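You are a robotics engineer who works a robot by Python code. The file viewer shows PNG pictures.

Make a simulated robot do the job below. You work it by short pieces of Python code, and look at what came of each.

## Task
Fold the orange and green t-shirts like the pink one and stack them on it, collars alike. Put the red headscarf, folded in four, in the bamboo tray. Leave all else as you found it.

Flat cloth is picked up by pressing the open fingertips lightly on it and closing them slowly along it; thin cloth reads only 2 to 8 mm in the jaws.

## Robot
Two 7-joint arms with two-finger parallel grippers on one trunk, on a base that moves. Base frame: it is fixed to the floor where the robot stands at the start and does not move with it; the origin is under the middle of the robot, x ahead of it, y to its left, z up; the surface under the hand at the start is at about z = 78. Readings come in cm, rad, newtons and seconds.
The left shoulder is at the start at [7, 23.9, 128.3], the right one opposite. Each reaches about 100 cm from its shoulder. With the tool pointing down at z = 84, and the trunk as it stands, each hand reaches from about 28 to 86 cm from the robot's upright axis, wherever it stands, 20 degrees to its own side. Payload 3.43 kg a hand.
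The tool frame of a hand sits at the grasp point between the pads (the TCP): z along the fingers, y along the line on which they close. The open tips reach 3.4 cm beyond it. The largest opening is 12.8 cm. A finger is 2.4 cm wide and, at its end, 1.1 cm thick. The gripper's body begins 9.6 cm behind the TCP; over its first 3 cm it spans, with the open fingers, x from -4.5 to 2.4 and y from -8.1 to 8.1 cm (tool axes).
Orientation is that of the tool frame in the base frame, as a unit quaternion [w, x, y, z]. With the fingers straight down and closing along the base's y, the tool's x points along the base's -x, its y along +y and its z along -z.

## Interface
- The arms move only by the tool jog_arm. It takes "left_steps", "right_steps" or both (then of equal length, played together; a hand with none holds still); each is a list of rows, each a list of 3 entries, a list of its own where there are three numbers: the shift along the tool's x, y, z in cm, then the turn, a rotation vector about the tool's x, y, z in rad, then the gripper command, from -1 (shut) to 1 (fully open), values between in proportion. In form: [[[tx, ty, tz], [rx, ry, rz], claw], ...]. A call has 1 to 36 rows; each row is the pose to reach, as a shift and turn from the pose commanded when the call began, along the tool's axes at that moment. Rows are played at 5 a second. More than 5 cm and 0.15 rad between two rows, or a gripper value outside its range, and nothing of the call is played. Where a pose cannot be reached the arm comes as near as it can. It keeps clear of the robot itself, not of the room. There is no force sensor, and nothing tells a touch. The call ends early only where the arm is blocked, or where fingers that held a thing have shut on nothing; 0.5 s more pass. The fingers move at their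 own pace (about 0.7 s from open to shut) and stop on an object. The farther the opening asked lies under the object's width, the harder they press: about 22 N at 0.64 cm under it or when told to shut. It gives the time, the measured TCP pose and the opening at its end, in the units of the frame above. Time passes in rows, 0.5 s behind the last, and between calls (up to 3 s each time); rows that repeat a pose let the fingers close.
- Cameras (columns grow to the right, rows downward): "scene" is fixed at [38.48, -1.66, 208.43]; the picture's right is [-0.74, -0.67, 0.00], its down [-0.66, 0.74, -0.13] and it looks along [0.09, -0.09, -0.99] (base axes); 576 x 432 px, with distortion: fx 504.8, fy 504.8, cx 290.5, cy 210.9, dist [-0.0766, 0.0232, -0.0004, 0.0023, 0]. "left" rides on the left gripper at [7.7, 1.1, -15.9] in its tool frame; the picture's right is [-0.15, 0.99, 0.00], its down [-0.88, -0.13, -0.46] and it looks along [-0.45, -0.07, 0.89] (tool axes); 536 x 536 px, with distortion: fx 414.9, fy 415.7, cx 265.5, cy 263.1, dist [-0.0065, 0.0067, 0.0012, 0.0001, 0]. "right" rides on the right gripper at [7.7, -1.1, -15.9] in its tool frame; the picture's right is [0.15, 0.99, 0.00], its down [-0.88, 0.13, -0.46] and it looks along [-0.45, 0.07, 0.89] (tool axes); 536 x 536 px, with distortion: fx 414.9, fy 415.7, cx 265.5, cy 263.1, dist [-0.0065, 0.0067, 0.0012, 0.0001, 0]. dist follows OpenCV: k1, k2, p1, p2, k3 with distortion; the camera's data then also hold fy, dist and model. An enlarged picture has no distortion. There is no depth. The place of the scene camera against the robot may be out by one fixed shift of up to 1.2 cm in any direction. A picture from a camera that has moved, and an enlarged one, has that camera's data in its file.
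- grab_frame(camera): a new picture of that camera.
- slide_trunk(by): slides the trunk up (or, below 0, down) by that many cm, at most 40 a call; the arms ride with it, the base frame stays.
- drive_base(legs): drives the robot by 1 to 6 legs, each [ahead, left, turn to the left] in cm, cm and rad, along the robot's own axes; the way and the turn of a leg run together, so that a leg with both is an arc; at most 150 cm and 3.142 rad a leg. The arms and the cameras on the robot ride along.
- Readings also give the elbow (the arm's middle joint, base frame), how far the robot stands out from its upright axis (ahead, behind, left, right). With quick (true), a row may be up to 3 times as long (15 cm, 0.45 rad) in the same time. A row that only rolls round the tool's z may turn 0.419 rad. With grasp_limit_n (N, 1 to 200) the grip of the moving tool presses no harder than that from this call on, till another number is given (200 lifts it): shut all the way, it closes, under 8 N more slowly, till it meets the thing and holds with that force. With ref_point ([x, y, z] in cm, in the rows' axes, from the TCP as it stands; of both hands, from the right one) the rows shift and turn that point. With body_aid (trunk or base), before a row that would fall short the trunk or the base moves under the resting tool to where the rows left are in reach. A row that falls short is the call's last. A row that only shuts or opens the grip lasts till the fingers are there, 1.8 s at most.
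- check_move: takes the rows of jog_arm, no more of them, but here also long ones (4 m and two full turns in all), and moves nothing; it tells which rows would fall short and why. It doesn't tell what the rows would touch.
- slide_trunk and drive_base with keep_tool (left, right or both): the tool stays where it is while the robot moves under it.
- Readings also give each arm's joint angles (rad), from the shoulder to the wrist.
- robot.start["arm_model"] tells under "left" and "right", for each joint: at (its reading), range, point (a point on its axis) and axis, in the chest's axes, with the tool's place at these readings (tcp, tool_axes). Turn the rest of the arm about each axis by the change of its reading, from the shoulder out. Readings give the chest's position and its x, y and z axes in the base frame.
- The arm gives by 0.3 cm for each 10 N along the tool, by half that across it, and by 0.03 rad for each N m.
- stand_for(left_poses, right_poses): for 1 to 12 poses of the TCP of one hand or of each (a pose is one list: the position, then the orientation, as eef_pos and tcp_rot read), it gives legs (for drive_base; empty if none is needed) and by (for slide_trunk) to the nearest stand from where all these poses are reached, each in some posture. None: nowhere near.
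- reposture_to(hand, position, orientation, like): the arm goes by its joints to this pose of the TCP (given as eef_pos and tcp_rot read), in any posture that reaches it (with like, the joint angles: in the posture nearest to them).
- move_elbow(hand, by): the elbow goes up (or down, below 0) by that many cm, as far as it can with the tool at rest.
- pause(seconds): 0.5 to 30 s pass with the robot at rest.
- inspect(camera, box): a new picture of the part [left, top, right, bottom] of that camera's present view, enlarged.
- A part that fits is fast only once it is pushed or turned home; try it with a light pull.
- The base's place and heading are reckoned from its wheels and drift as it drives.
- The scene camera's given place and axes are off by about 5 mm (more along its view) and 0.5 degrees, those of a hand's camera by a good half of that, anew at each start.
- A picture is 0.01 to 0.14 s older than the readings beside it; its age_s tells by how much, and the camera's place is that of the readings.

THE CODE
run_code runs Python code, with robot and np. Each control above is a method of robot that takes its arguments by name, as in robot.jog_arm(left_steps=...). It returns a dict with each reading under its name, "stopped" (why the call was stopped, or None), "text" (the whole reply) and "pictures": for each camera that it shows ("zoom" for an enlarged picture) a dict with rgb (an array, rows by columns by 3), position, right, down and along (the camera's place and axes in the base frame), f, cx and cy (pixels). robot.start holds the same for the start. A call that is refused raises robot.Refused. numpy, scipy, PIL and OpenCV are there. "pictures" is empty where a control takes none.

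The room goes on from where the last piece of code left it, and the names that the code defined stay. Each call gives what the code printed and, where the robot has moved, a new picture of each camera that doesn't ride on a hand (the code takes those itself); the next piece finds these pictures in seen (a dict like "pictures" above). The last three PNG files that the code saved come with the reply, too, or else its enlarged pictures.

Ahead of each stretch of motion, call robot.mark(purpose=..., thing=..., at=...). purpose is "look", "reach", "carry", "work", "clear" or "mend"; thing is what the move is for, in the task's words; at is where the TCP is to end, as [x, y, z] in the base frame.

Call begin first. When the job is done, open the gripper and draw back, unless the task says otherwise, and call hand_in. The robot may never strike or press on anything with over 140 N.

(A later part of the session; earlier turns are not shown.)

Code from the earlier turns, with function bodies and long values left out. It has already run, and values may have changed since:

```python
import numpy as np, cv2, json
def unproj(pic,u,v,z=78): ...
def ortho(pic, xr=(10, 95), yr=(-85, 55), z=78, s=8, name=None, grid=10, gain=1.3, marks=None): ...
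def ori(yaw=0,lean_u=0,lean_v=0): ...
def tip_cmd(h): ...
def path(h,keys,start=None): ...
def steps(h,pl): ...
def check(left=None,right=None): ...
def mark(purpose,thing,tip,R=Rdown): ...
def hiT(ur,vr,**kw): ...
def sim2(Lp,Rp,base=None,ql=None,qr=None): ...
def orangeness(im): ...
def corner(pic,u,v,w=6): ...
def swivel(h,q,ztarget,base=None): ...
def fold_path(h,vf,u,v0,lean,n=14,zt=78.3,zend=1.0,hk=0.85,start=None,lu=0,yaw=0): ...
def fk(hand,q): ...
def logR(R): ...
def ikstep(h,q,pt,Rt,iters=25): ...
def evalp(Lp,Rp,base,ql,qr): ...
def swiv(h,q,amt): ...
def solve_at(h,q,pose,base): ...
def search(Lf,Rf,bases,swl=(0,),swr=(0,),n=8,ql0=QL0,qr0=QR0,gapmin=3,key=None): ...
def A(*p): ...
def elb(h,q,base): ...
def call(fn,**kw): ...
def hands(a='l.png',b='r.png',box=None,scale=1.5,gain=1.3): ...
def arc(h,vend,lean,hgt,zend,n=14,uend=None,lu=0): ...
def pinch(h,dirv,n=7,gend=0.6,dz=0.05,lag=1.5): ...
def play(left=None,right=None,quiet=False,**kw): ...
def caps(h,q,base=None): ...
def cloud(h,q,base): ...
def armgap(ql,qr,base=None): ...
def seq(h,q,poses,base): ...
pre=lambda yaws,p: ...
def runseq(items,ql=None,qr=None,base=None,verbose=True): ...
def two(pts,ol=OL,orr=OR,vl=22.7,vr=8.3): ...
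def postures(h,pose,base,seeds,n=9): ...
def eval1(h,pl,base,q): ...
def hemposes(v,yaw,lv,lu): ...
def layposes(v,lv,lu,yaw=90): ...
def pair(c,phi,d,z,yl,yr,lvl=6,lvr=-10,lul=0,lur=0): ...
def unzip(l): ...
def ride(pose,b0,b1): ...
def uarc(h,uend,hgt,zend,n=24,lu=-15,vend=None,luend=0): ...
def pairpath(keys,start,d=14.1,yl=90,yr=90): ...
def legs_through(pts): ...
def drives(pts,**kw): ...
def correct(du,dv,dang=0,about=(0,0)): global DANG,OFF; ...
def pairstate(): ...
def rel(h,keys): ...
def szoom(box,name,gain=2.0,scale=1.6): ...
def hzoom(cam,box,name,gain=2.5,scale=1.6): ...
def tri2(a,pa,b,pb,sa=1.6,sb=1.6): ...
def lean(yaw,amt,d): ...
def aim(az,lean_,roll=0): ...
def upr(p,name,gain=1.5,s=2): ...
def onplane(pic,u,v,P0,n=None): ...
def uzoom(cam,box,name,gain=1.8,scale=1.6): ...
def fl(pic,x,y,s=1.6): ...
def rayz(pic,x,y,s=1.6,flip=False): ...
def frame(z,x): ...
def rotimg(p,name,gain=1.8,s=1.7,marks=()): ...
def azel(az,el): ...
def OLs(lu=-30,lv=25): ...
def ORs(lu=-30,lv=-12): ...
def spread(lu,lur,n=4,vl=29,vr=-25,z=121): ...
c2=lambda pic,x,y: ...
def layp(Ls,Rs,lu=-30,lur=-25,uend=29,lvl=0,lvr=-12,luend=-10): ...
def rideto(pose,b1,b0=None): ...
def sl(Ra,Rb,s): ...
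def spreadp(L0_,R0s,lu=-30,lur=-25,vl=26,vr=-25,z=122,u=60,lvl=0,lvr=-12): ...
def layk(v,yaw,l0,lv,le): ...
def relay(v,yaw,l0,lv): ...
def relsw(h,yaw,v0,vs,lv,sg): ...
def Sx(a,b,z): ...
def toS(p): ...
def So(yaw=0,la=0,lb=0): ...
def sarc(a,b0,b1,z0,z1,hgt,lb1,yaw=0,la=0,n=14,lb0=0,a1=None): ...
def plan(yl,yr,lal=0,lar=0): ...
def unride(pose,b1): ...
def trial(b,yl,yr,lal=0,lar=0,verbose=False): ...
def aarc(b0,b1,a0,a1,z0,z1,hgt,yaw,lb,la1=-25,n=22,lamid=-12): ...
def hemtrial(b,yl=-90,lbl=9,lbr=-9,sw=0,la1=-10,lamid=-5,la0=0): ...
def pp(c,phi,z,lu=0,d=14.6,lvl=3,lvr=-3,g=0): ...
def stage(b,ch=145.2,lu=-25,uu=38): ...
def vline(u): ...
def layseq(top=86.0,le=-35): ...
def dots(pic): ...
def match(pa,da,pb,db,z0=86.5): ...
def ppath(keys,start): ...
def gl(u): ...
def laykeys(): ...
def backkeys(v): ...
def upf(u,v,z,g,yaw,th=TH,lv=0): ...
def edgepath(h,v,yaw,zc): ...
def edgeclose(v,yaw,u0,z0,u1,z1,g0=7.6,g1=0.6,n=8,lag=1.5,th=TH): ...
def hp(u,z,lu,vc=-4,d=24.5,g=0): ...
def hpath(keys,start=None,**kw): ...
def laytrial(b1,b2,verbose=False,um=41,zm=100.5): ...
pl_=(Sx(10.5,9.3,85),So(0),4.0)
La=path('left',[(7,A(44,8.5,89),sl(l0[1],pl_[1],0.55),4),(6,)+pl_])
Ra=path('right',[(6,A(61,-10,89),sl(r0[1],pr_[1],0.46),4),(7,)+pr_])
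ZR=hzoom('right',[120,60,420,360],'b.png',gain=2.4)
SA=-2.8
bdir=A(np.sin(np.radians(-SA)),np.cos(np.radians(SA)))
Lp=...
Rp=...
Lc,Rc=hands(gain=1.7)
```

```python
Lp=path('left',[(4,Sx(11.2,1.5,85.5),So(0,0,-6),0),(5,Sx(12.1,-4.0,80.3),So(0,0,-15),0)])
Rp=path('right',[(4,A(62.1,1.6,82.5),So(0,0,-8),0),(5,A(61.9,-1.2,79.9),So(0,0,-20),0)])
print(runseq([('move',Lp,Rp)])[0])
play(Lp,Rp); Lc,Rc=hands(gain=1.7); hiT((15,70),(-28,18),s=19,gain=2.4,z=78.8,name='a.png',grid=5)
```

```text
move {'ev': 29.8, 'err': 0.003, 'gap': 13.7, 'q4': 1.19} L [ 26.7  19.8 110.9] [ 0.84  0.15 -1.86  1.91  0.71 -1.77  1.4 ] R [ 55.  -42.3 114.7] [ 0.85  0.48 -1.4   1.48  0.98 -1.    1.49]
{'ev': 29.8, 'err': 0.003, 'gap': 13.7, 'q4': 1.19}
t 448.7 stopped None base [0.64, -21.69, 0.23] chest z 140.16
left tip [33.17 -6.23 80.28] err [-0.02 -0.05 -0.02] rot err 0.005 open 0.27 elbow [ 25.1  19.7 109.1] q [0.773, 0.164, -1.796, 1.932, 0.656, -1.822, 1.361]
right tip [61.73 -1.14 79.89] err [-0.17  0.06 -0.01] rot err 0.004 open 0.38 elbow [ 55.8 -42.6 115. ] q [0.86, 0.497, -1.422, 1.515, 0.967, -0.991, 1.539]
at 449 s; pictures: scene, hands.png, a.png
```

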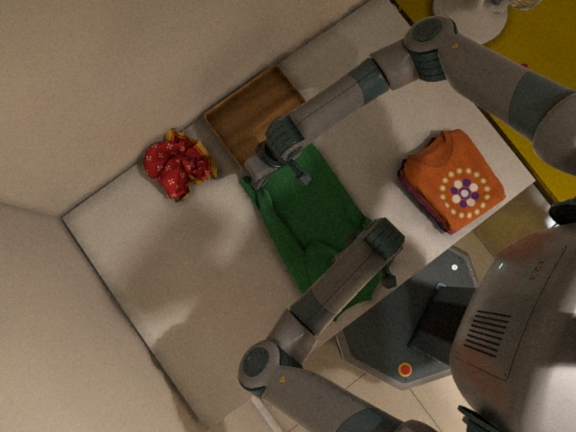

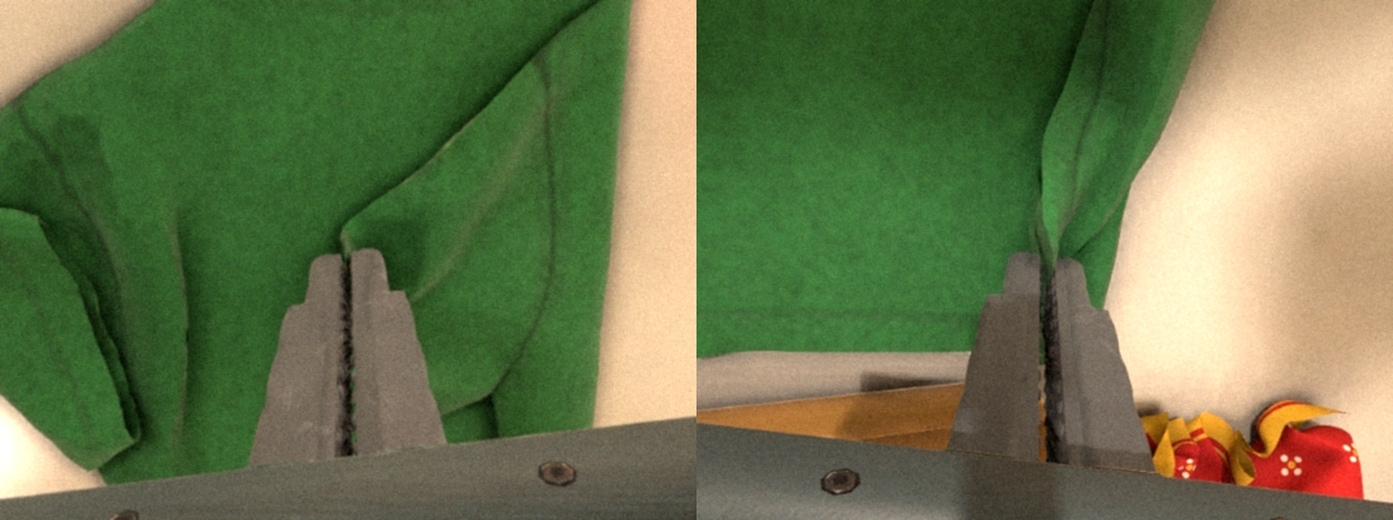

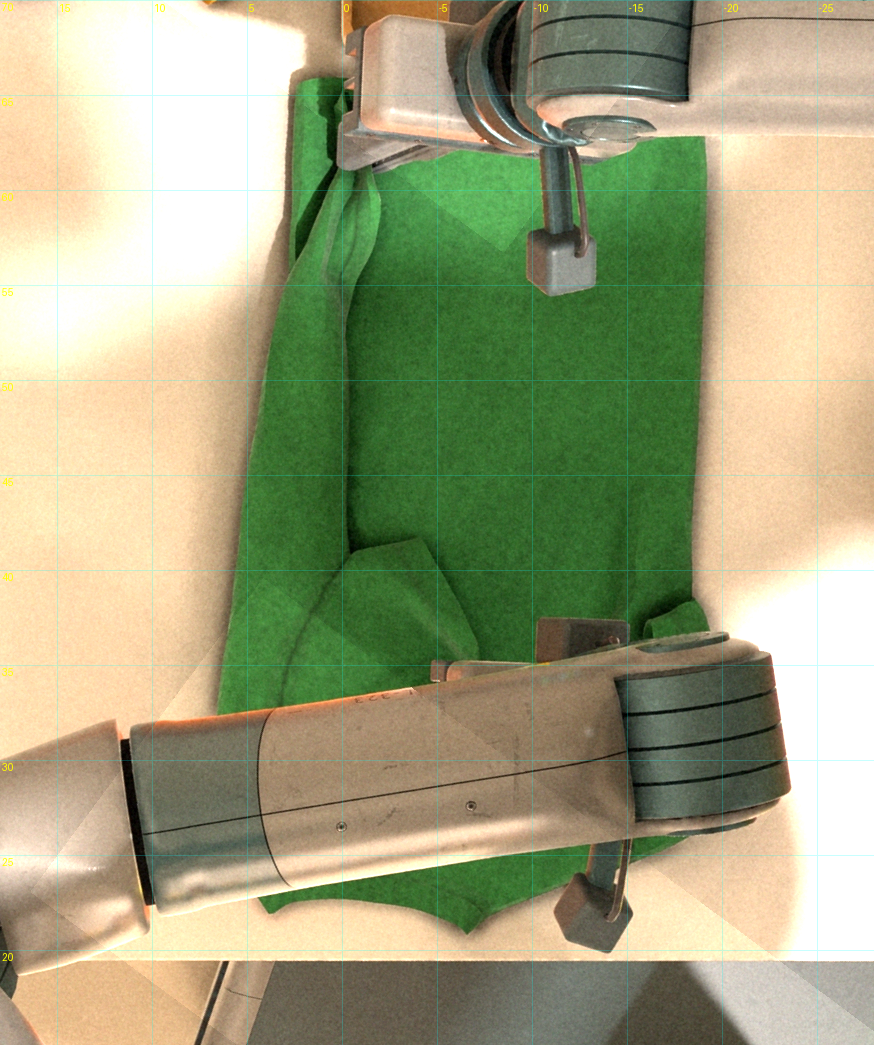

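```python
Rp=path('right',[(3,A(62.1,3.5,82.3),So(0,0,-18),0),(2,A(62.2,5.2,81.5),So(0,0,-22),0),(3,A(62.1,2.6,80.0),So(0,0,-35),0),(4,A(62.1,1.4,81.0),So(0,0,-35),2.2),(4,A(61.5,-3.5,86),So(0,0,-15),2.6)])
Lp=path('left',[(5,Sx(12.1,-3.6,80.4),So(0,0,-15),0),(3,None,None,0),(4,Sx(12.1,-4.7,80.8),So(0,0,-15),2.2),(4,Sx(11,-9,86),So(0,0,-3),3.0)])
print(steps('right',Rp),runseq([('move',Lp,Rp)])[0])
play(Lp,Rp); Lc,Rc=hands(gain=1.7); hiT((15,70),(-28,18),s=19,gain=2.4,z=78.8,name='a.png',grid=5)
```

```text
move {'ev': 21.0, 'err': 0.003, 'gap': 13.4, 'q4': 1.37} L [ 27.2  21.  112.1] [ 0.86  0.17 -1.77  2.09  0.81 -1.72  1.46] R [ 57.3 -43.5 118.3] [ 0.95  0.54 -1.41  1.64  1.03 -1.17  1.59]
(2.31, 0.087) {'ev': 21.0, 'err': 0.003, 'gap': 13.4, 'q4': 1.37}
t 453.5 stopped None base [0.64, -21.69, 0.23] chest z 140.15
left tip [ 31.71 -11.05  85.95] err [-0.13  0.08 -0.05] rot err 0.003 open 2.97 elbow [ 24.6  20.3 109.1] q [0.764, 0.183, -1.679, 2.11, 0.742, -1.812, 1.391]
right tip [61.32 -3.45 85.98] err [-0.18  0.05 -0.02] rot err 0.003 open 2.54 elbow [ 57.6 -43.7 117.8] q [0.932, 0.545, -1.4, 1.676, 0.998, -1.197, 1.62]
at 453 s; pictures: scene, hands.png, a.png
```

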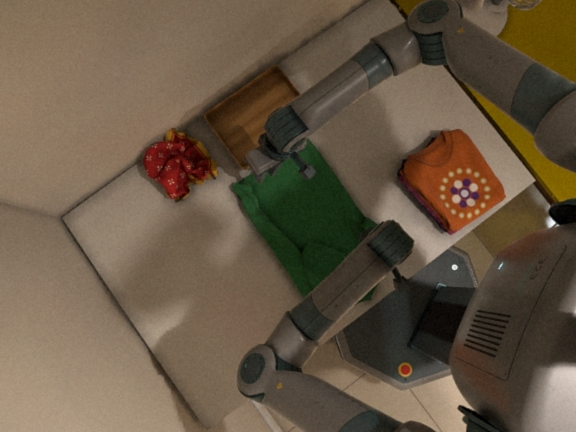

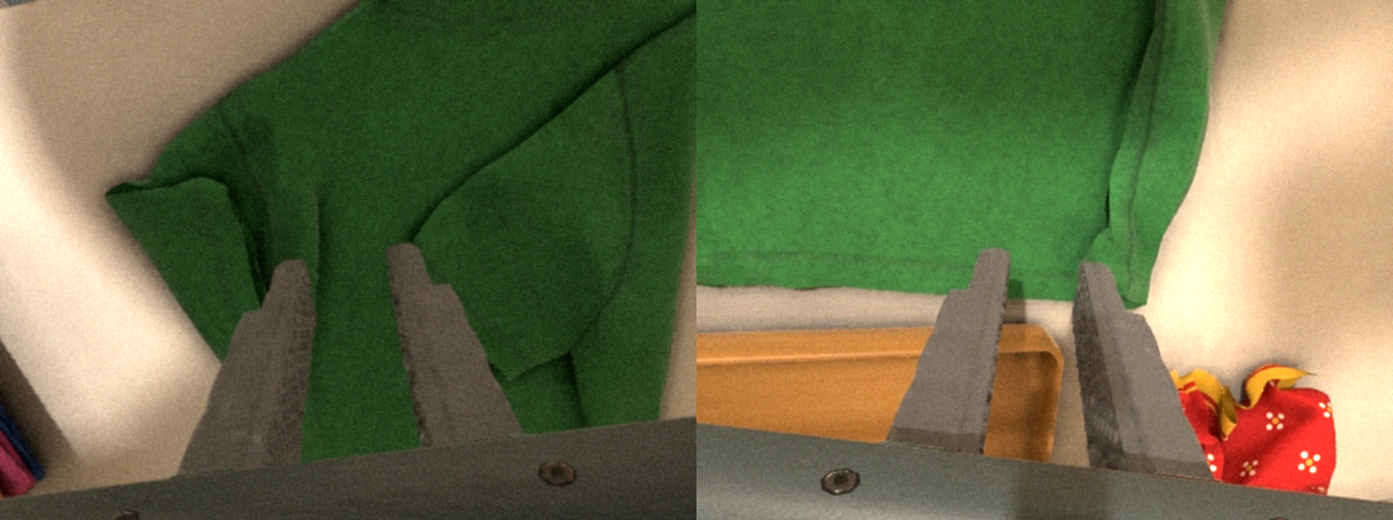

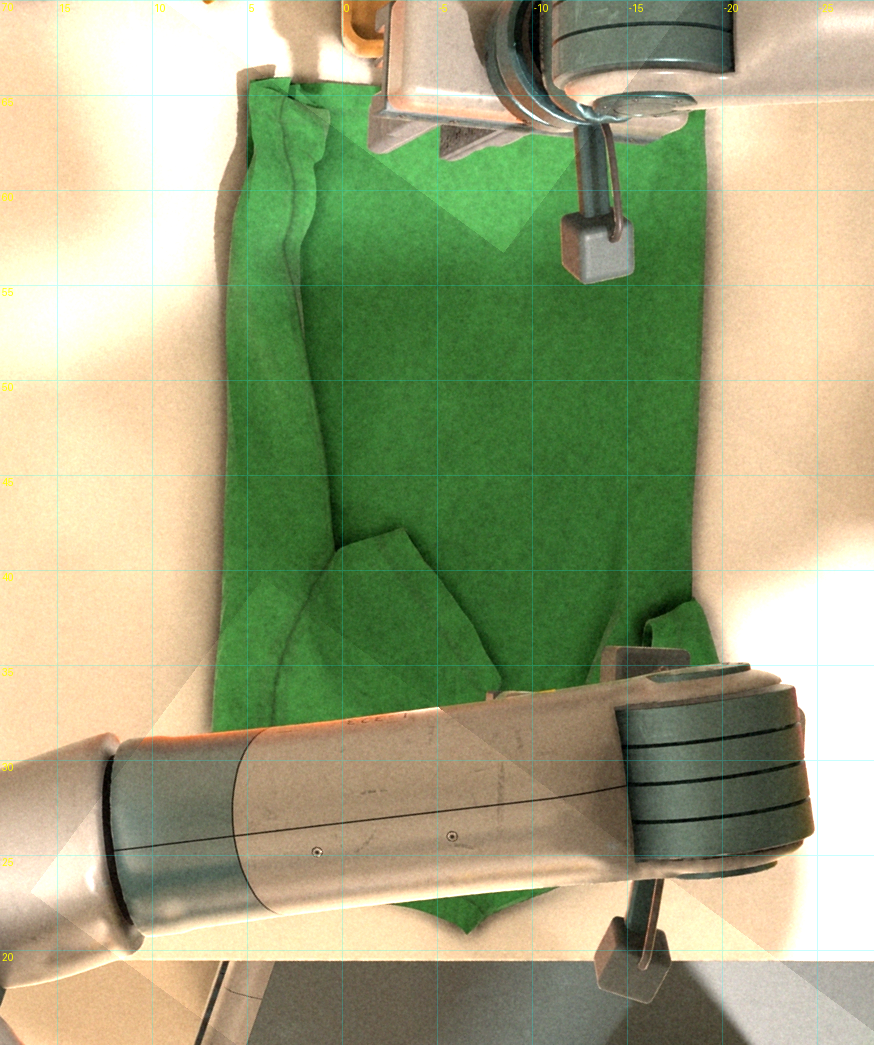

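```python
t=unproj(Lc,225/1.3,183/1.3,79.5); print(t,toS(t))
Lp=path('left',[(5,Sx(7.6,-15.2,84),So(0),4.0)]);Rp=path('right',[(5,A(62.2,-18.0,83),So(0),2.8)])
Lq=path('left',[(3,Sx(7.6,-15.2,78.7),None,4.0),(6,Sx(12,4,81),None,0)],start=Lp[-1])
print(runseq([('move',Lp,Rp),('move',Lq,[Rp[-1]])])[0]); check(Lp+Lq[:3],Rp)
mark('reach','green t-shirt',Lp[-1][0],So(0))
play(Lp,Rp); Lc,Rc=hands(gain=1.7)
ortho(Lc,(20,42),(-26,-4),z=79.2,s=36,name='a.png',grid=2,gain=2.6)
ortho(Rc,(52,68),(-26,-8),z=78.4,s=40,name='b.png',grid=2,gain=2.2)
```

```text
[ 27.74 -15.56  79.5 ] [  7.12 -13.63]
move {'ev': 19.8, 'err': 0.003, 'gap': 15.3, 'q4': 1.66} L [ 24.4  16.3 107.3] [ 0.71  0.1  -1.76  2.07  0.69 -1.75  1.47] R [ 56.9 -50.  119.8] [ 0.93  0.69 -1.48  1.7   1.04 -1.33  1.54]
move {'ev': 31.8, 'err': 0.002, 'gap': 18.0, 'q4': 1.7} L [ 19.3  31.8 114.4] [ 0.87  0.49 -1.73  2.03  0.79 -1.45  1.15] R [ 56.9 -50.  119.8] [ 0.93  0.69 -1.48  1.7   1.04 -1.33  1.54]
{'ev': 31.8, 'err': 0.003, 'gap': 15.3, 'q4': 1.66}
every row is in reach {'left': (2.48, 0.01), 'right': (2.79, 0.052)}
t 455.1 stopped None base [0.64, -21.68, 0.23] chest z 140.24
left tip [ 28.02 -17.11  83.97] err [-0.12  0.04 -0.03] rot err 0.003 open 4.08 elbow [ 23.6  16.1 106.4] q [0.677, 0.105, -1.747, 2.082, 0.663, -1.785, 1.459]
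right tip [ 61.98 -17.9   82.9 ] err [-0.22  0.1  -0.1 ] rot err 0.006 open 2.83 elbow [ 57.5 -50.2 119.9] q [0.935, 0.703, -1.492, 1.735, 1.03, -1.323, 1.581]
at 455 s; pictures: scene, hands.png, a.png, b.png
```

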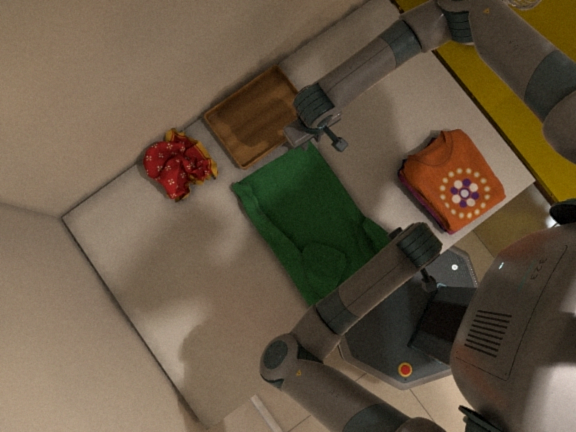

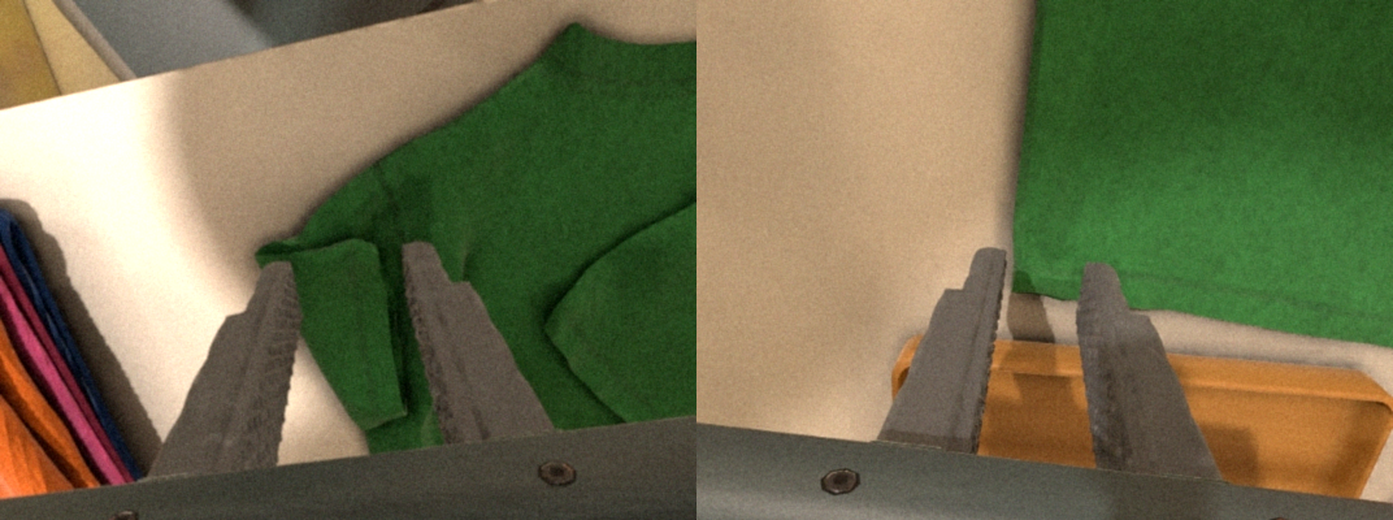

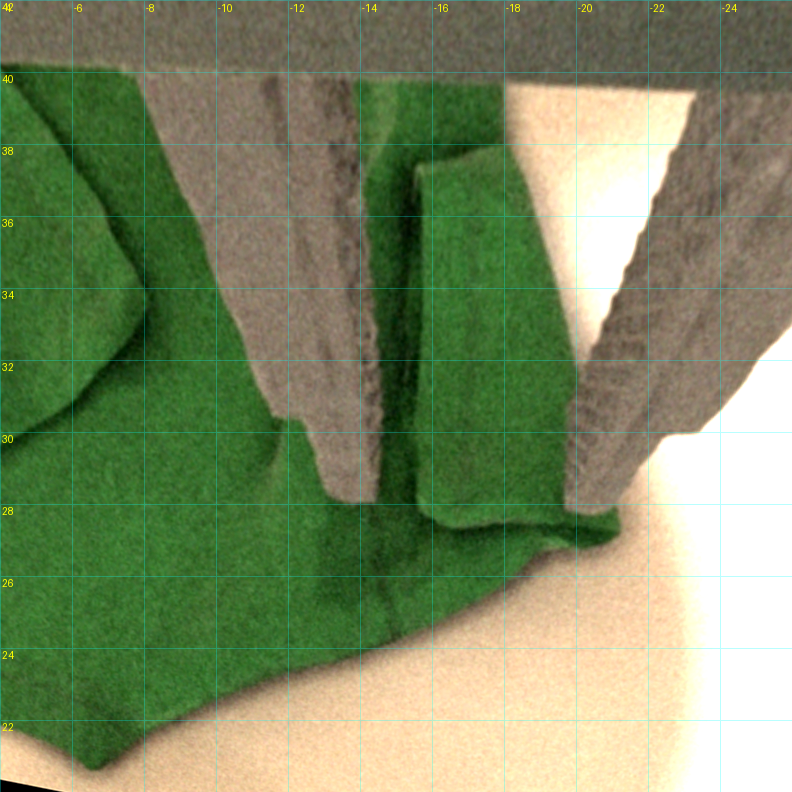

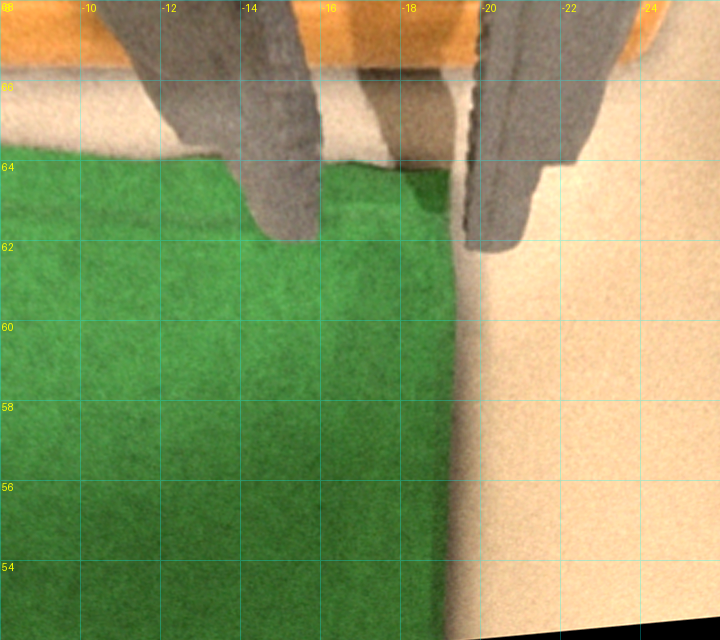

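```python
Lp=path('left',[(5,A(28.9,-16.6,78.85),So(0),3.6),(1,None,None,3.6),(6,None,None,0.6),(2,None,None,0),(1,None,None,0)])
R1=path('right',[(5,A(62.3,-17.55,78.0),So(0),2.6),(1,None,None,2.6)])
def pinch_from(start,dirv,n=6,gend=0.6,dz=0.05,lag=1.5):
    p,R,g0=start; d=np.array([dirv[0],dirv[1],0.]); out=[]
    for i in range(1,n+3):
        s=min(1,i/n); sg=np.clip((i-lag)/n,0,1); g=g0+(gend-g0)*sg
        out.append((p+d*(g0-gend)*s/2+[0,0,dz*s],R,g if sg<1 else 0))
    return out+[out[-1]]
Rp=R1+pinch_from(R1[-1],bdir)
Lp+=path('left',[(4,A(29.6,-14,84),None,0)],start=Lp[-1]);Rp+=path('right',[(4,A(62.2,-15.2,81),None,0)],start=Rp[-1])
mark('work','green t-shirt',Sx(12,4,80.8),So(0))
play(Lp,Rp); Lc,Rc=hands(gain=1.7)
```

```text
t 460.3 stopped None base [0.64, -21.69, 0.23] chest z 140.19
left tip [ 29.46 -13.99  84.01] err [-0.14  0.01  0.01] rot err 0.003 open 0.35 elbow [ 23.4  19.  107.5] q [0.712, 0.169, -1.723, 2.098, 0.686, -1.756, 1.414]
right tip [ 62.02 -15.17  80.96] err [-0.18  0.03 -0.04] rot err 0.009 open 0.24 elbow [ 57.4 -47.3 118.5] q [0.927, 0.63, -1.501, 1.649, 1.019, -1.302, 1.578]
at 461 s; pictures: scene, hands.png
```

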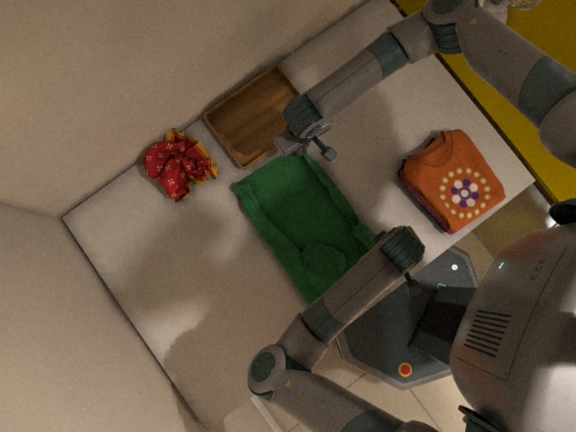

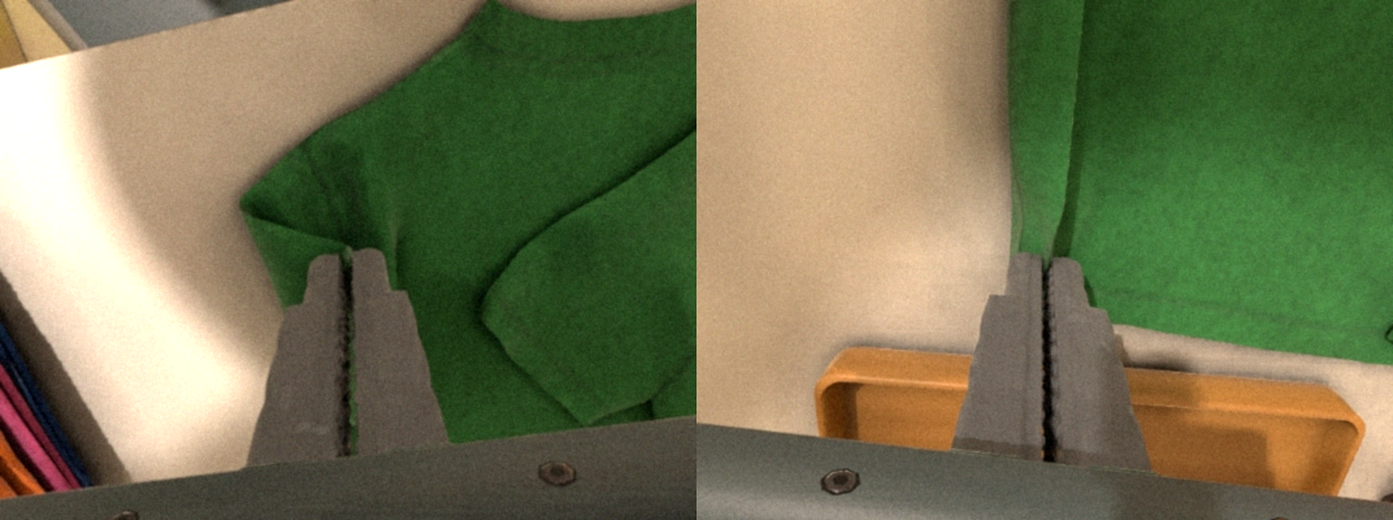

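```python
Lp=path('left',[(5,A(31.6,-6,87),So(0,0,6),0),(6,Sx(12,3.6,81.0),So(0,0,15),0)])
Rp=path('right',[(5,A(62.4,-12.2,82.2),So(0,0,14),0),(6,A(62.5,-9.4,79.8),So(0,0,30),0)])
print(runseq([('move',Lp,Rp)])[0]); check(Lp,Rp)
play(Lp,Rp); Lc,Rc=hands(gain=1.7); hiT((15,70),(-22,16),s=19,gain=2.4,z=78.8,name='a.png',grid=5)
```

```text
move {'ev': 34.5, 'err': 0.003, 'gap': 14.6, 'q4': 0.92} L [ 13.4  34.5 113.8] [ 0.77  0.62 -1.56  1.99  0.95 -1.23  0.89] R [ 54.1 -25.  117.9] [ 1.02  0.1  -1.65  0.92  1.12 -1.67  1.43]
{'ev': 34.5, 'err': 0.003, 'gap': 14.6, 'q4': 0.92}
every row is in reach {'left': (2.19, 0.026), 'right': (0.95, 0.049)}
t 464.0 stopped None base [0.64, -21.69, 0.23] chest z 140.12
left tip [33.4   1.37 80.97] err [-0.07 -0.04 -0.03] rot err 0.007 open 0.35 elbow [ 13.5  34.7 113.9] q [0.771, 0.625, -1.576, 2.023, 0.925, -1.232, 0.918]
right tip [62.33 -9.31 79.81] err [-0.17  0.09  0.01] rot err 0.007 open 0.24 elbow [ 54.9 -26.  117.5] q [1.019, 0.131, -1.627, 0.998, 1.098, -1.696, 1.48]
at 464 s; pictures: scene, hands.png, a.png
```

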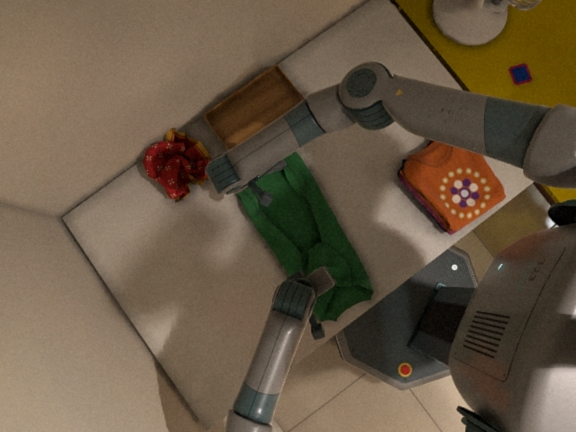

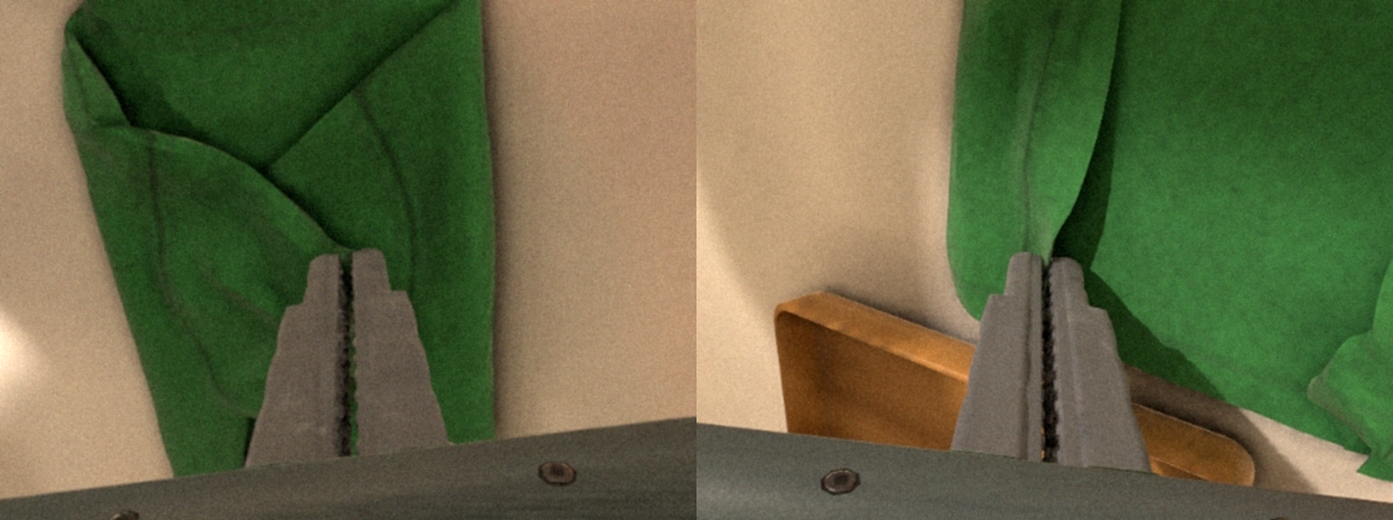

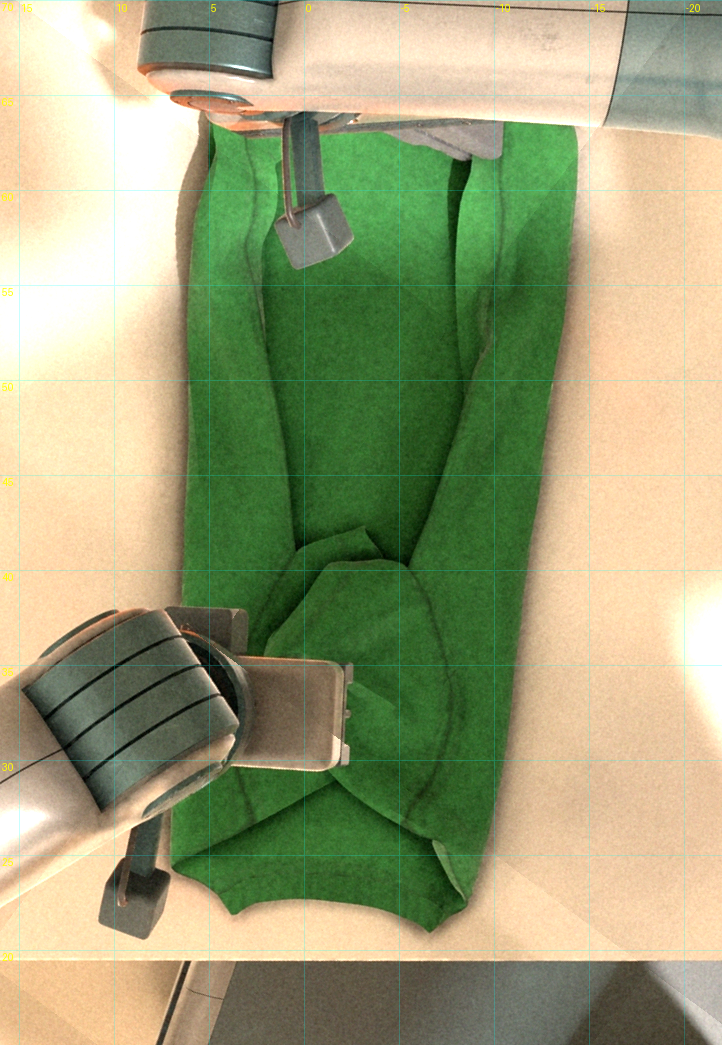

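```python
Lp=path('left',[(4,Sx(12.7,3.2,80.8),So(0,0,18),0),(4,Sx(12.7,4.3,81.2),So(0,0,18),2.2),(4,Sx(12,8,87),So(0,0,5),3.0)])
Rp=path('right',[(4,A(62.5,-5.9,79.7),So(0,0,30),0),(4,A(62.5,-4.8,80.4),So(0,0,30),2.2),(4,A(61.5,-3,86),So(0,0,10),2.6)])
print(runseq([('move',Lp,Rp)])[0]); check(Lp,Rp)
play(Lp,Rp); Lc,Rc=hands(gain=1.7); hiT((15,70),(-22,16),s=19,gain=2.4,z=78.8,name='a.png',grid=5)
```

```text
move {'ev': 36.4, 'err': 0.002, 'gap': 13.4, 'q4': 0.7} L [ 15.5  36.4 117.5] [ 0.89  0.64 -1.58  2.14  0.94 -1.45  1.02] R [ 57.5 -31.  120.1] [ 1.06  0.26 -1.5   1.32  1.12 -1.56  1.58]
{'ev': 36.4, 'err': 0.002, 'gap': 13.4, 'q4': 0.7}
every row is in reach {'left': (2.33, 0.057), 'right': (2.06, 0.087)}
t 467.1 stopped None base [0.64, -21.69, 0.23] chest z 140.23
left tip [33.6   5.81 87.01] err [-0.08  0.01  0.01] rot err 0.004 open 3.02 elbow [ 15.3  36.4 117.2] q [0.88, 0.648, -1.567, 2.166, 0.925, -1.463, 1.025]
right tip [61.42 -2.89 86.04] err [-0.08  0.11  0.04] rot err 0.007 open 2.54 elbow [ 58.1 -31.4 120. ] q [1.063, 0.278, -1.504, 1.37, 1.105, -1.573, 1.611]
at 467 s; pictures: scene, hands.png, a.png
```

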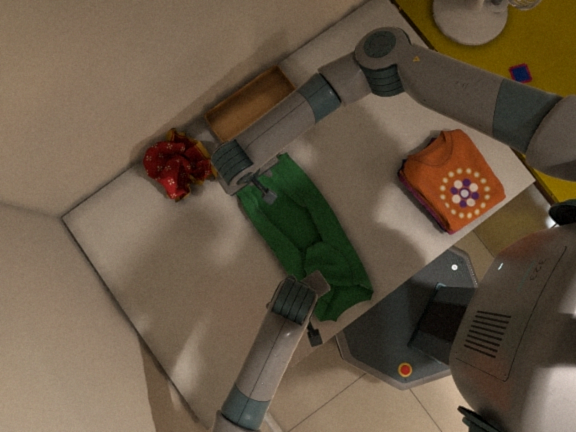

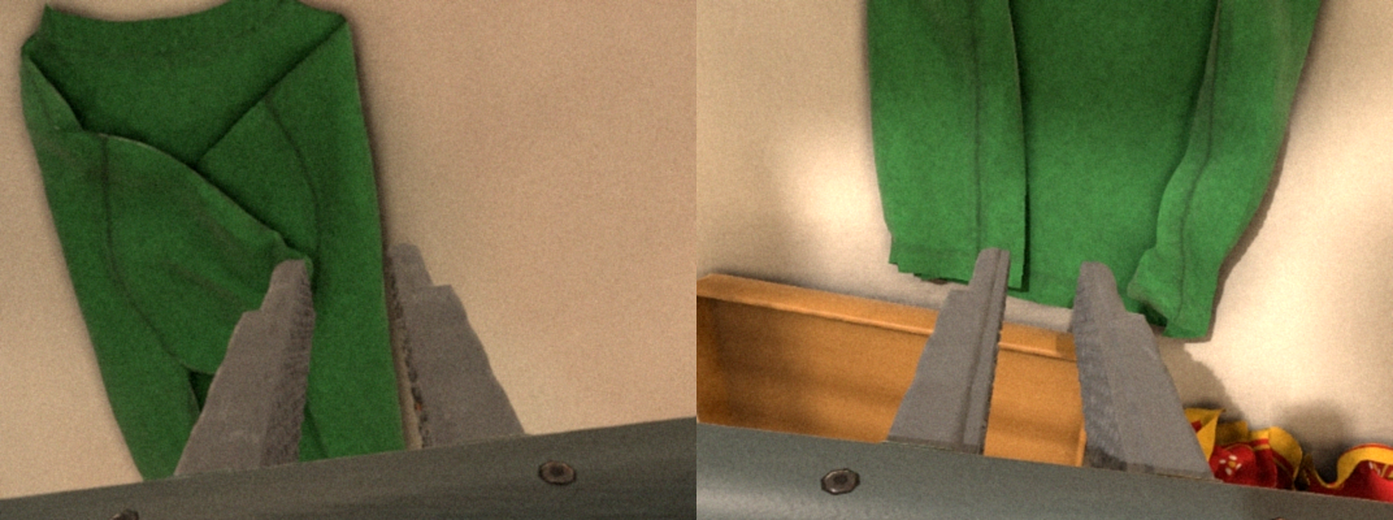

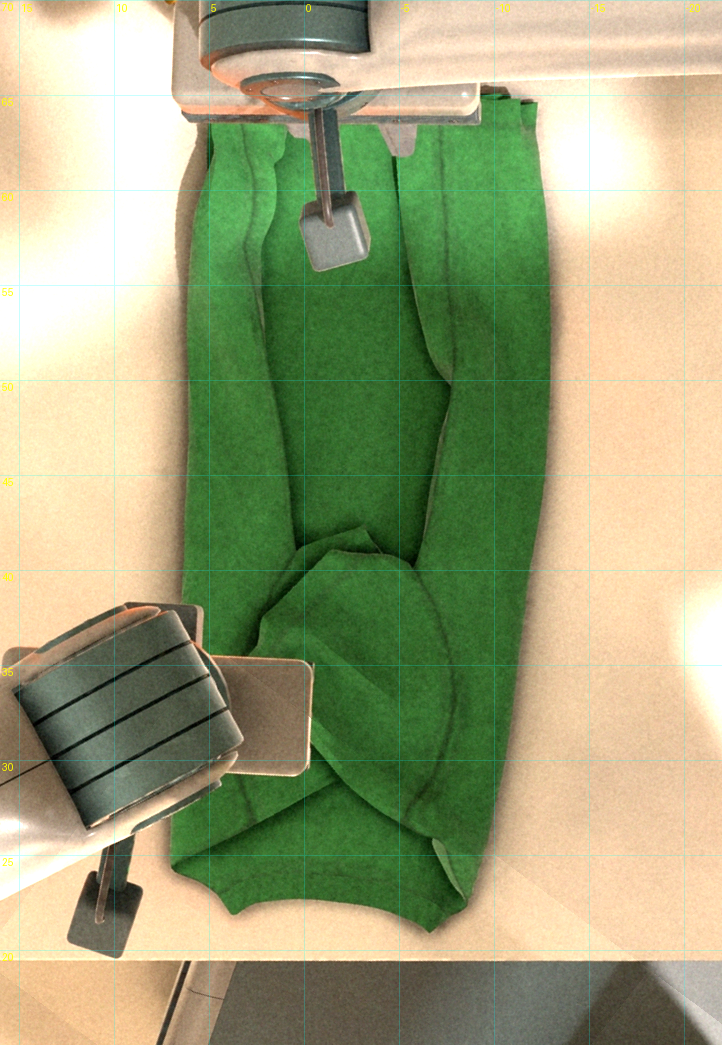

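```python
SO=A(21.45,-1.45,0); SA=-3.2
print(toS(A(65.8,4.9)),toS(A(64.7,-12.2)),toS(A(24.2,6.9)),toS(A(22.5,-8.6)),toS(A(45,6.1)),toS(A(45,-12.5)))
pl_=(Sx(42.3,6.7,84),So(-90,0,2),2.6);pr_=(Sx(42.0,-6.3,84),So(90,0,-6),2.6)
l0,r0=tip_cmd('left'),tip_cmd('right')
La=path('left',[(7,A(44,6.5,90),sl(l0[1],pl_[1],0.5),2.6),(7,)+pl_]);Ra=path('right',[(7,A(61.5,-10,88),sl(r0[1],pr_[1],0.5),2.6),(7,)+pr_])
Ld=path('left',[(3,Sx(41.2,6.7,78.1),None,0)],start=pl_);Rd=path('right',[(3,Sx(41,-6.3,78.2),None,0)],start=pr_)
LA=aarc(6.7,6.7,41.2,6,78.1,80.8,14.5,-90,2,-30,24,-5);RA=aarc(-6.3,-6.3,41,6,78.2,80.9,14.5,90,-6,-30,24,-5)
Le=path('left',[(4,)+upf(27,5.2,83,10,-90),(3,)+upf(19.5,5.2,78.8,10,-90),(3,)+upf(19,5.2,79,0.6,-90),(4,A(26,5,92),ori(-90,-30,0),0),(4,A(38,5,108),ori(-90,-25,0),0)],start=LA[-1])
Re=path('right',[(4,)+upf(27,-8,83,10,90,lv=-5),(3,)+upf(19.5,-8,78.8,10,90,lv=-5),(3,)+upf(19,-8,79,0.6,90,lv=-5),(4,A(26,-8,92),ori(90,-30,-5),0),(4,A(38,-8,108),ori(90,-25,-5),0)],start=RA[-1])
print(steps('left',La),steps('right',Ra))
for b in [(-20,-20,14),(-24,-19,12)]:
    print(b); runseq([('sw','left',-0.6),('move',La,Ra),('move',Ld,Rd),('move',LA[:12],RA[:12]),('base',b+(140.2,)),('move',LA[12:],RA[12:]),('move',Le,Re)])
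```

```text
[43.93  8.82] [43.78 -8.32] [2.28 8.49] [ 1.45 -7.08] [23.09  8.85] [24.13 -9.72]
(3.85, 0.113) (1.67, 0.113)
(-20, -20, 14)
sw {'ev': 31.9, 'err': 0.001, 'gap': 13.7, 'q4': 1.32} L [  9.8  32.  109.8] [ 0.57  0.6  -1.18  2.17  0.83 -1.71  0.82] R [ 57.6 -31.7 120.2] [ 1.06  0.28 -1.5   1.37  1.1  -1.57  1.61]
move {'ev': 32.7, 'err': 0.003, 'gap': 5.3, 'q4': 0.99} L [ 34.3  17.8 119. ] [ 1.04  0.03 -1.43  0.99  1.09 -1.36 -1.11] R [ 59.8 -44.2 123.4] [ 1.11  0.58 -1.69  1.61  1.15 -1.12  0.06]
move {'ev': 17.2, 'err': 0.002, 'gap': 5.3, 'q4': 0.87} L [ 33.4  15.8 116.4] [ 0.97  0.   -1.46  0.87  1.06 -1.26 -1.16] R [ 58.4 -42.9 120.2] [ 1.03  0.54 -1.72  1.51  1.1  -1.04  0.04]
move {'ev': 34.5, 'err': 0.035, 'gap': 4.3, 'q4': 0.97} L [ 19.1  34.5 117.7] [ 0.93  0.55 -1.47  2.18  0.7  -1.47 -0.51] R [ 60.  -32.9 124.8] [ 1.21  0.32 -1.93  2.26  0.74 -1.68  0.97]
base {'ev': 33.5, 'err': 0.0, 'gap': 5.2, 'q4': 1.55} L [ 11.3  28.2 121.5] [ 1.07  0.43 -1.36  1.55  0.89 -1.28 -0.76] R [ 34.1 -42.8 131.5] [ 1.38  0.34 -1.88  1.66  0.96 -1.19  0.26]
move {'ev': 34.3, 'err': 0.003, 'gap': 5.2, 'q4': 1.66} L [ -3.6  33.9 112.7] [ 0.67  0.68 -1.48  1.93  0.28 -1.1  -0.42] R [ 28.7 -36.6 118.5] [ 1.07  0.16 -2.09  1.82  0.42 -1.46  0.78]
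move {'ev': 35.2, 'err': 0.003, 'gap': 4.4, 'q4': 1.73} L [  9.   32.7 124.1] [ 1.1   0.55 -1.18  2.02  0.87 -1.64 -0.54] R [ 34.9 -42.7 137.2] [ 1.5   0.35 -1.72  2.01  1.   -1.51  0.39]
(-24, -19, 12)
sw {'ev': 31.9, 'err': 0.001, 'gap': 13.7, 'q4': 1.32} L [  9.8  32.  109.8] [ 0.57  0.6  -1.18  2.17  0.83 -1.71  0.82] R [ 57.6 -31.7 120.2] [ 1.06  0.28 -1.5   1.37  1.1  -1.57  1.61]
move {'ev': 32.7, 'err': 0.003, 'gap': 5.3, 'q4': 0.99} L [ 34.3  17.8 119. ] [ 1.04  0.03 -1.43  0.99  1.09 -1.36 -1.11] R [ 59.8 -44.2 123.4] [ 1.11  0.58 -1.69  1.61  1.15 -1.12  0.06]
move {'ev': 17.2, 'err': 0.002, 'gap': 5.3, 'q4': 0.87} L [ 33.4  15.8 116.4] [ 0.97  0.   -1.46  0.87  1.06 -1.26 -1.16] R [ 58.4 -42.9 120.2] [ 1.03  0.54 -1.72  1.51  1.1  -1.04  0.04]
move {'ev': 34.5, 'err': 0.035, 'gap': 4.3, 'q4': 0.97} L [ 19.1  34.5 117.7] [ 0.93  0.55 -1.47  2.18  0.7  -1.47 -0.51] R [ 60.  -32.9 124.8] [ 1.21  0.32 -1.93  2.26  0.74 -1.68  0.97]
base {'ev': 33.4, 'err': 0.001, 'gap': 5.2, 'q4': 1.42} L [ 10.2  26.8 122. ] [ 1.09  0.4  -1.35  1.42  0.92 -1.25 -0.81] R [ 29.4 -42.2 131.7] [ 1.38  0.31 -1.87  1.53  1.02 -1.12  0.13]
move {'ev': 33.8, 'err': 0.003, 'gap': 5.2, 'q4': 1.54} L [ -4.2  33.4 112.9] [ 0.7   0.64 -1.45  1.85  0.33 -1.08 -0.43] R [ 24.8 -37.9 119.6] [ 1.1   0.18 -2.07  1.76  0.44 -1.37  0.69]
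move {'ev': 35.0, 'err': 0.002, 'gap': 4.4, 'q4': 1.72} L [  7.7  32.  124.8] [ 1.12  0.53 -1.18  1.92  0.88 -1.6  -0.57] R [ 30.1 -43.4 138.3] [ 1.53  0.34 -1.75  1.9   1.03 -1.42  0.28]
at 467 s; pictures: none, as the robot has not moved
```

```python
mark('reach','green t-shirt',pl_[0],pl_[1])
call('move_elbow',hand='left',by=-7)
l0,r0=tip_cmd('left'),tip_cmd('right')
La=path('left',[(7,A(44,6.5,90),sl(l0[1],pl_[1],0.5),2.6),(7,)+pl_]);Ra=path('right',[(7,A(61.5,-10,88),sl(r0[1],pr_[1],0.5),2.6),(7,)+pr_])
play(La,Ra); Lc,Rc=hands(gain=1.6)
ortho(Lc,(54,70),(-8,10),z=78.7,s=40,name='a.png',grid=2,gain=2.2)
ortho(Rc,(54,70),(-16,2),z=78.7,s=40,name='b.png',grid=2,gain=2.2)
```

```text
t 468.3 stopped None base [0.64, -21.69, 0.23] chest z 140.11
left tip [33.61  5.8  87.01] err [0. 0. 0.] rot err 0.0 open 3.02 elbow [ 10.6  32.8 110.6] q [0.611, 0.609, -1.225, 2.166, 0.848, -1.676, 0.852]
right tip [61.36 -2.95 86.02] err [0. 0. 0.] rot err 0.0 open 2.54 elbow [ 58.2 -31.5 119.9] q [1.063, 0.279, -1.504, 1.372, 1.107, -1.576, 1.613]
t 472.0 stopped None base [0.64, -21.69, 0.23] chest z 140.1
left tip [64.17  2.79 83.99] err [ 0.11 -0.09 -0.01] rot err 0.004 open 2.73 elbow [ 34.4  18.8 119. ] q [1.047, 0.052, -1.454, 1.054, 1.094, -1.368, -1.063]
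right tip [ 63.07 -10.24  83.95] err [ 0.04 -0.15 -0.05] rot err 0.005 open 2.54 elbow [ 60.5 -44.6 123.5] q [1.121, 0.599, -1.703, 1.653, 1.133, -1.127, 0.098]
at 472 s; pictures: scene, hands.png, a.png, b.png
```

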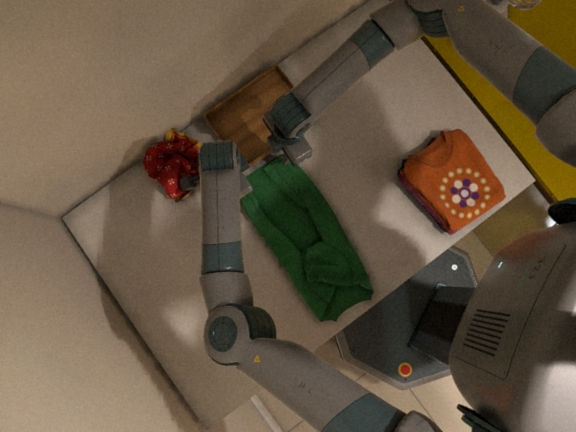

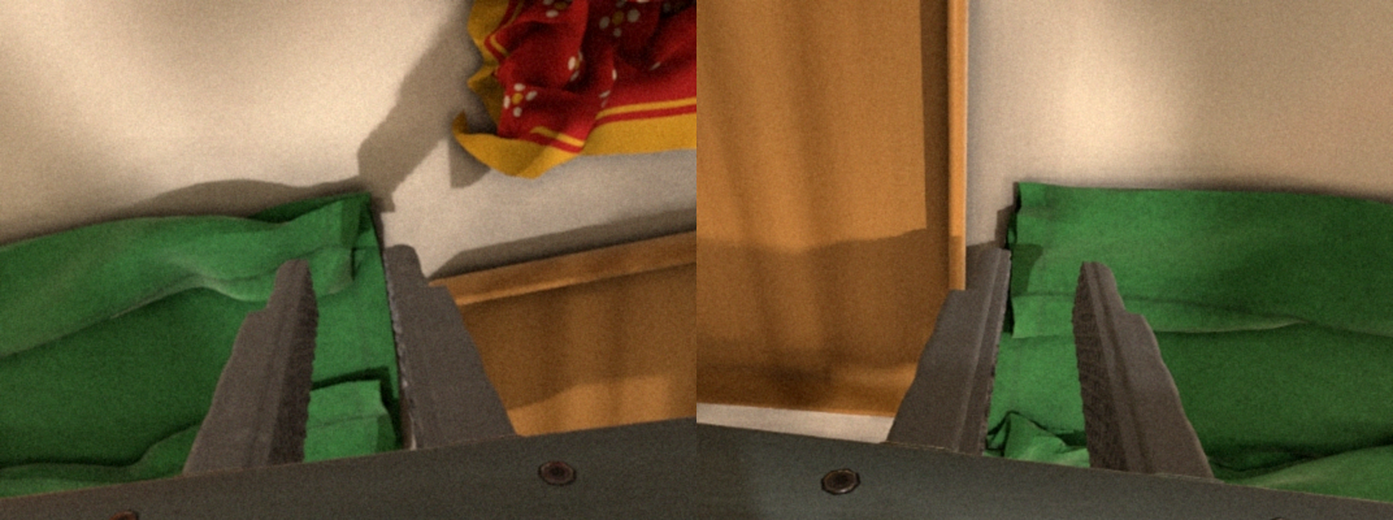

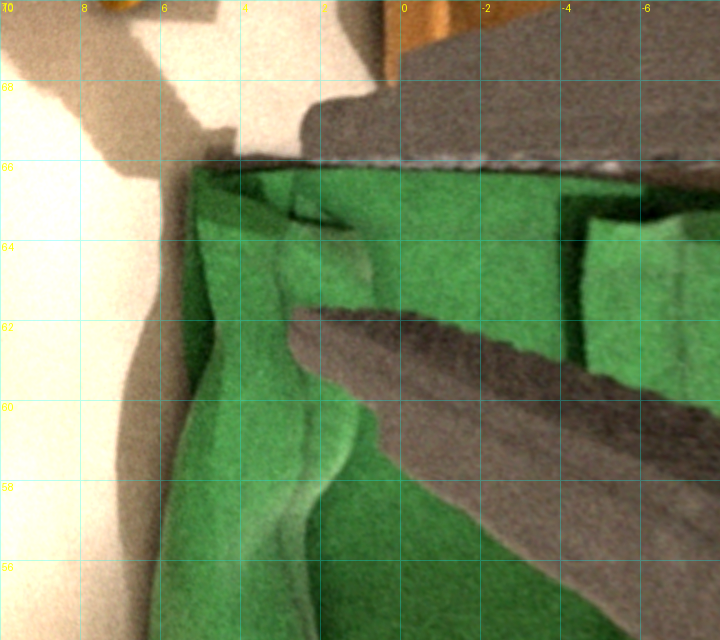

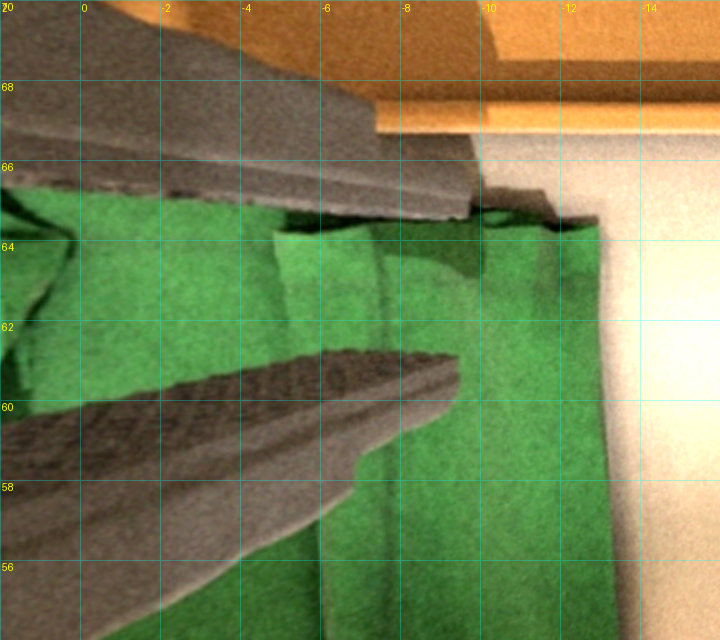

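```python
adir=A(np.cos(np.radians(SA)),np.sin(np.radians(SA)))
Lp=path('left',[(3,A(63.05,3.3,80.5),None,2.8),(3,A(63.05,3.3,78.12),None,2.8),(1,None,None,2.8)])
Rp=path('right',[(3,A(62.2,-10.5,80.5),So(90,-1.5,-5),2.6),(3,A(62.2,-10.5,78.18),None,2.6),(1,None,None,2.6)])
play(Lp,Rp)
mark('work','green t-shirt',Sx(6,6.9,80.8),So(-90,-30,2))
play(pinch('left',-adir,n=5,gend=0.7),pinch('right',-adir,n=5,gend=0.7))
Lc,Rc=hands(gain=1.6)
pL,pR=toS(tip_cmd('left')[0]),toS(tip_cmd('right')[0]); print(pL,pR)
```

```text
t 473.6 stopped None base [0.64, -21.69, 0.23] chest z 140.14
left tip [63.12  3.39 78.53] err [0.07 0.09 0.41] rot err 0.004 open 2.73 elbow [ 33.4  17.  116.5] q [0.979, 0.026, -1.464, 0.935, 1.061, -1.278, -1.131]
right tip [ 62.15 -10.54  78.41] err [-0.05 -0.04  0.23] rot err 0.006 open 2.54 elbow [ 59.1 -43.3 120.4] q [1.038, 0.552, -1.724, 1.56, 1.049, -1.072, 0.101]
t 480.6 stopped None base [0.64, -21.69, 0.23] chest z 140.11
left tip [62.12  3.4  78.54] err [0.12 0.04 0.37] rot err 0.005 open 0.89 elbow [ 32.8  18.2 116.1] q [0.97, 0.059, -1.468, 1.004, 1.049, -1.286, -1.098]
right tip [ 61.19 -10.45  78.41] err [-0.06 -0.    0.18] rot err 0.005 open 0.27 elbow [ 58.9 -43.4 120.1] q [1.031, 0.553, -1.726, 1.592, 1.021, -1.082, 0.136]
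[40.22  7.06] [40.24 -6.76]
at 481 s; pictures: scene, hands.png
```

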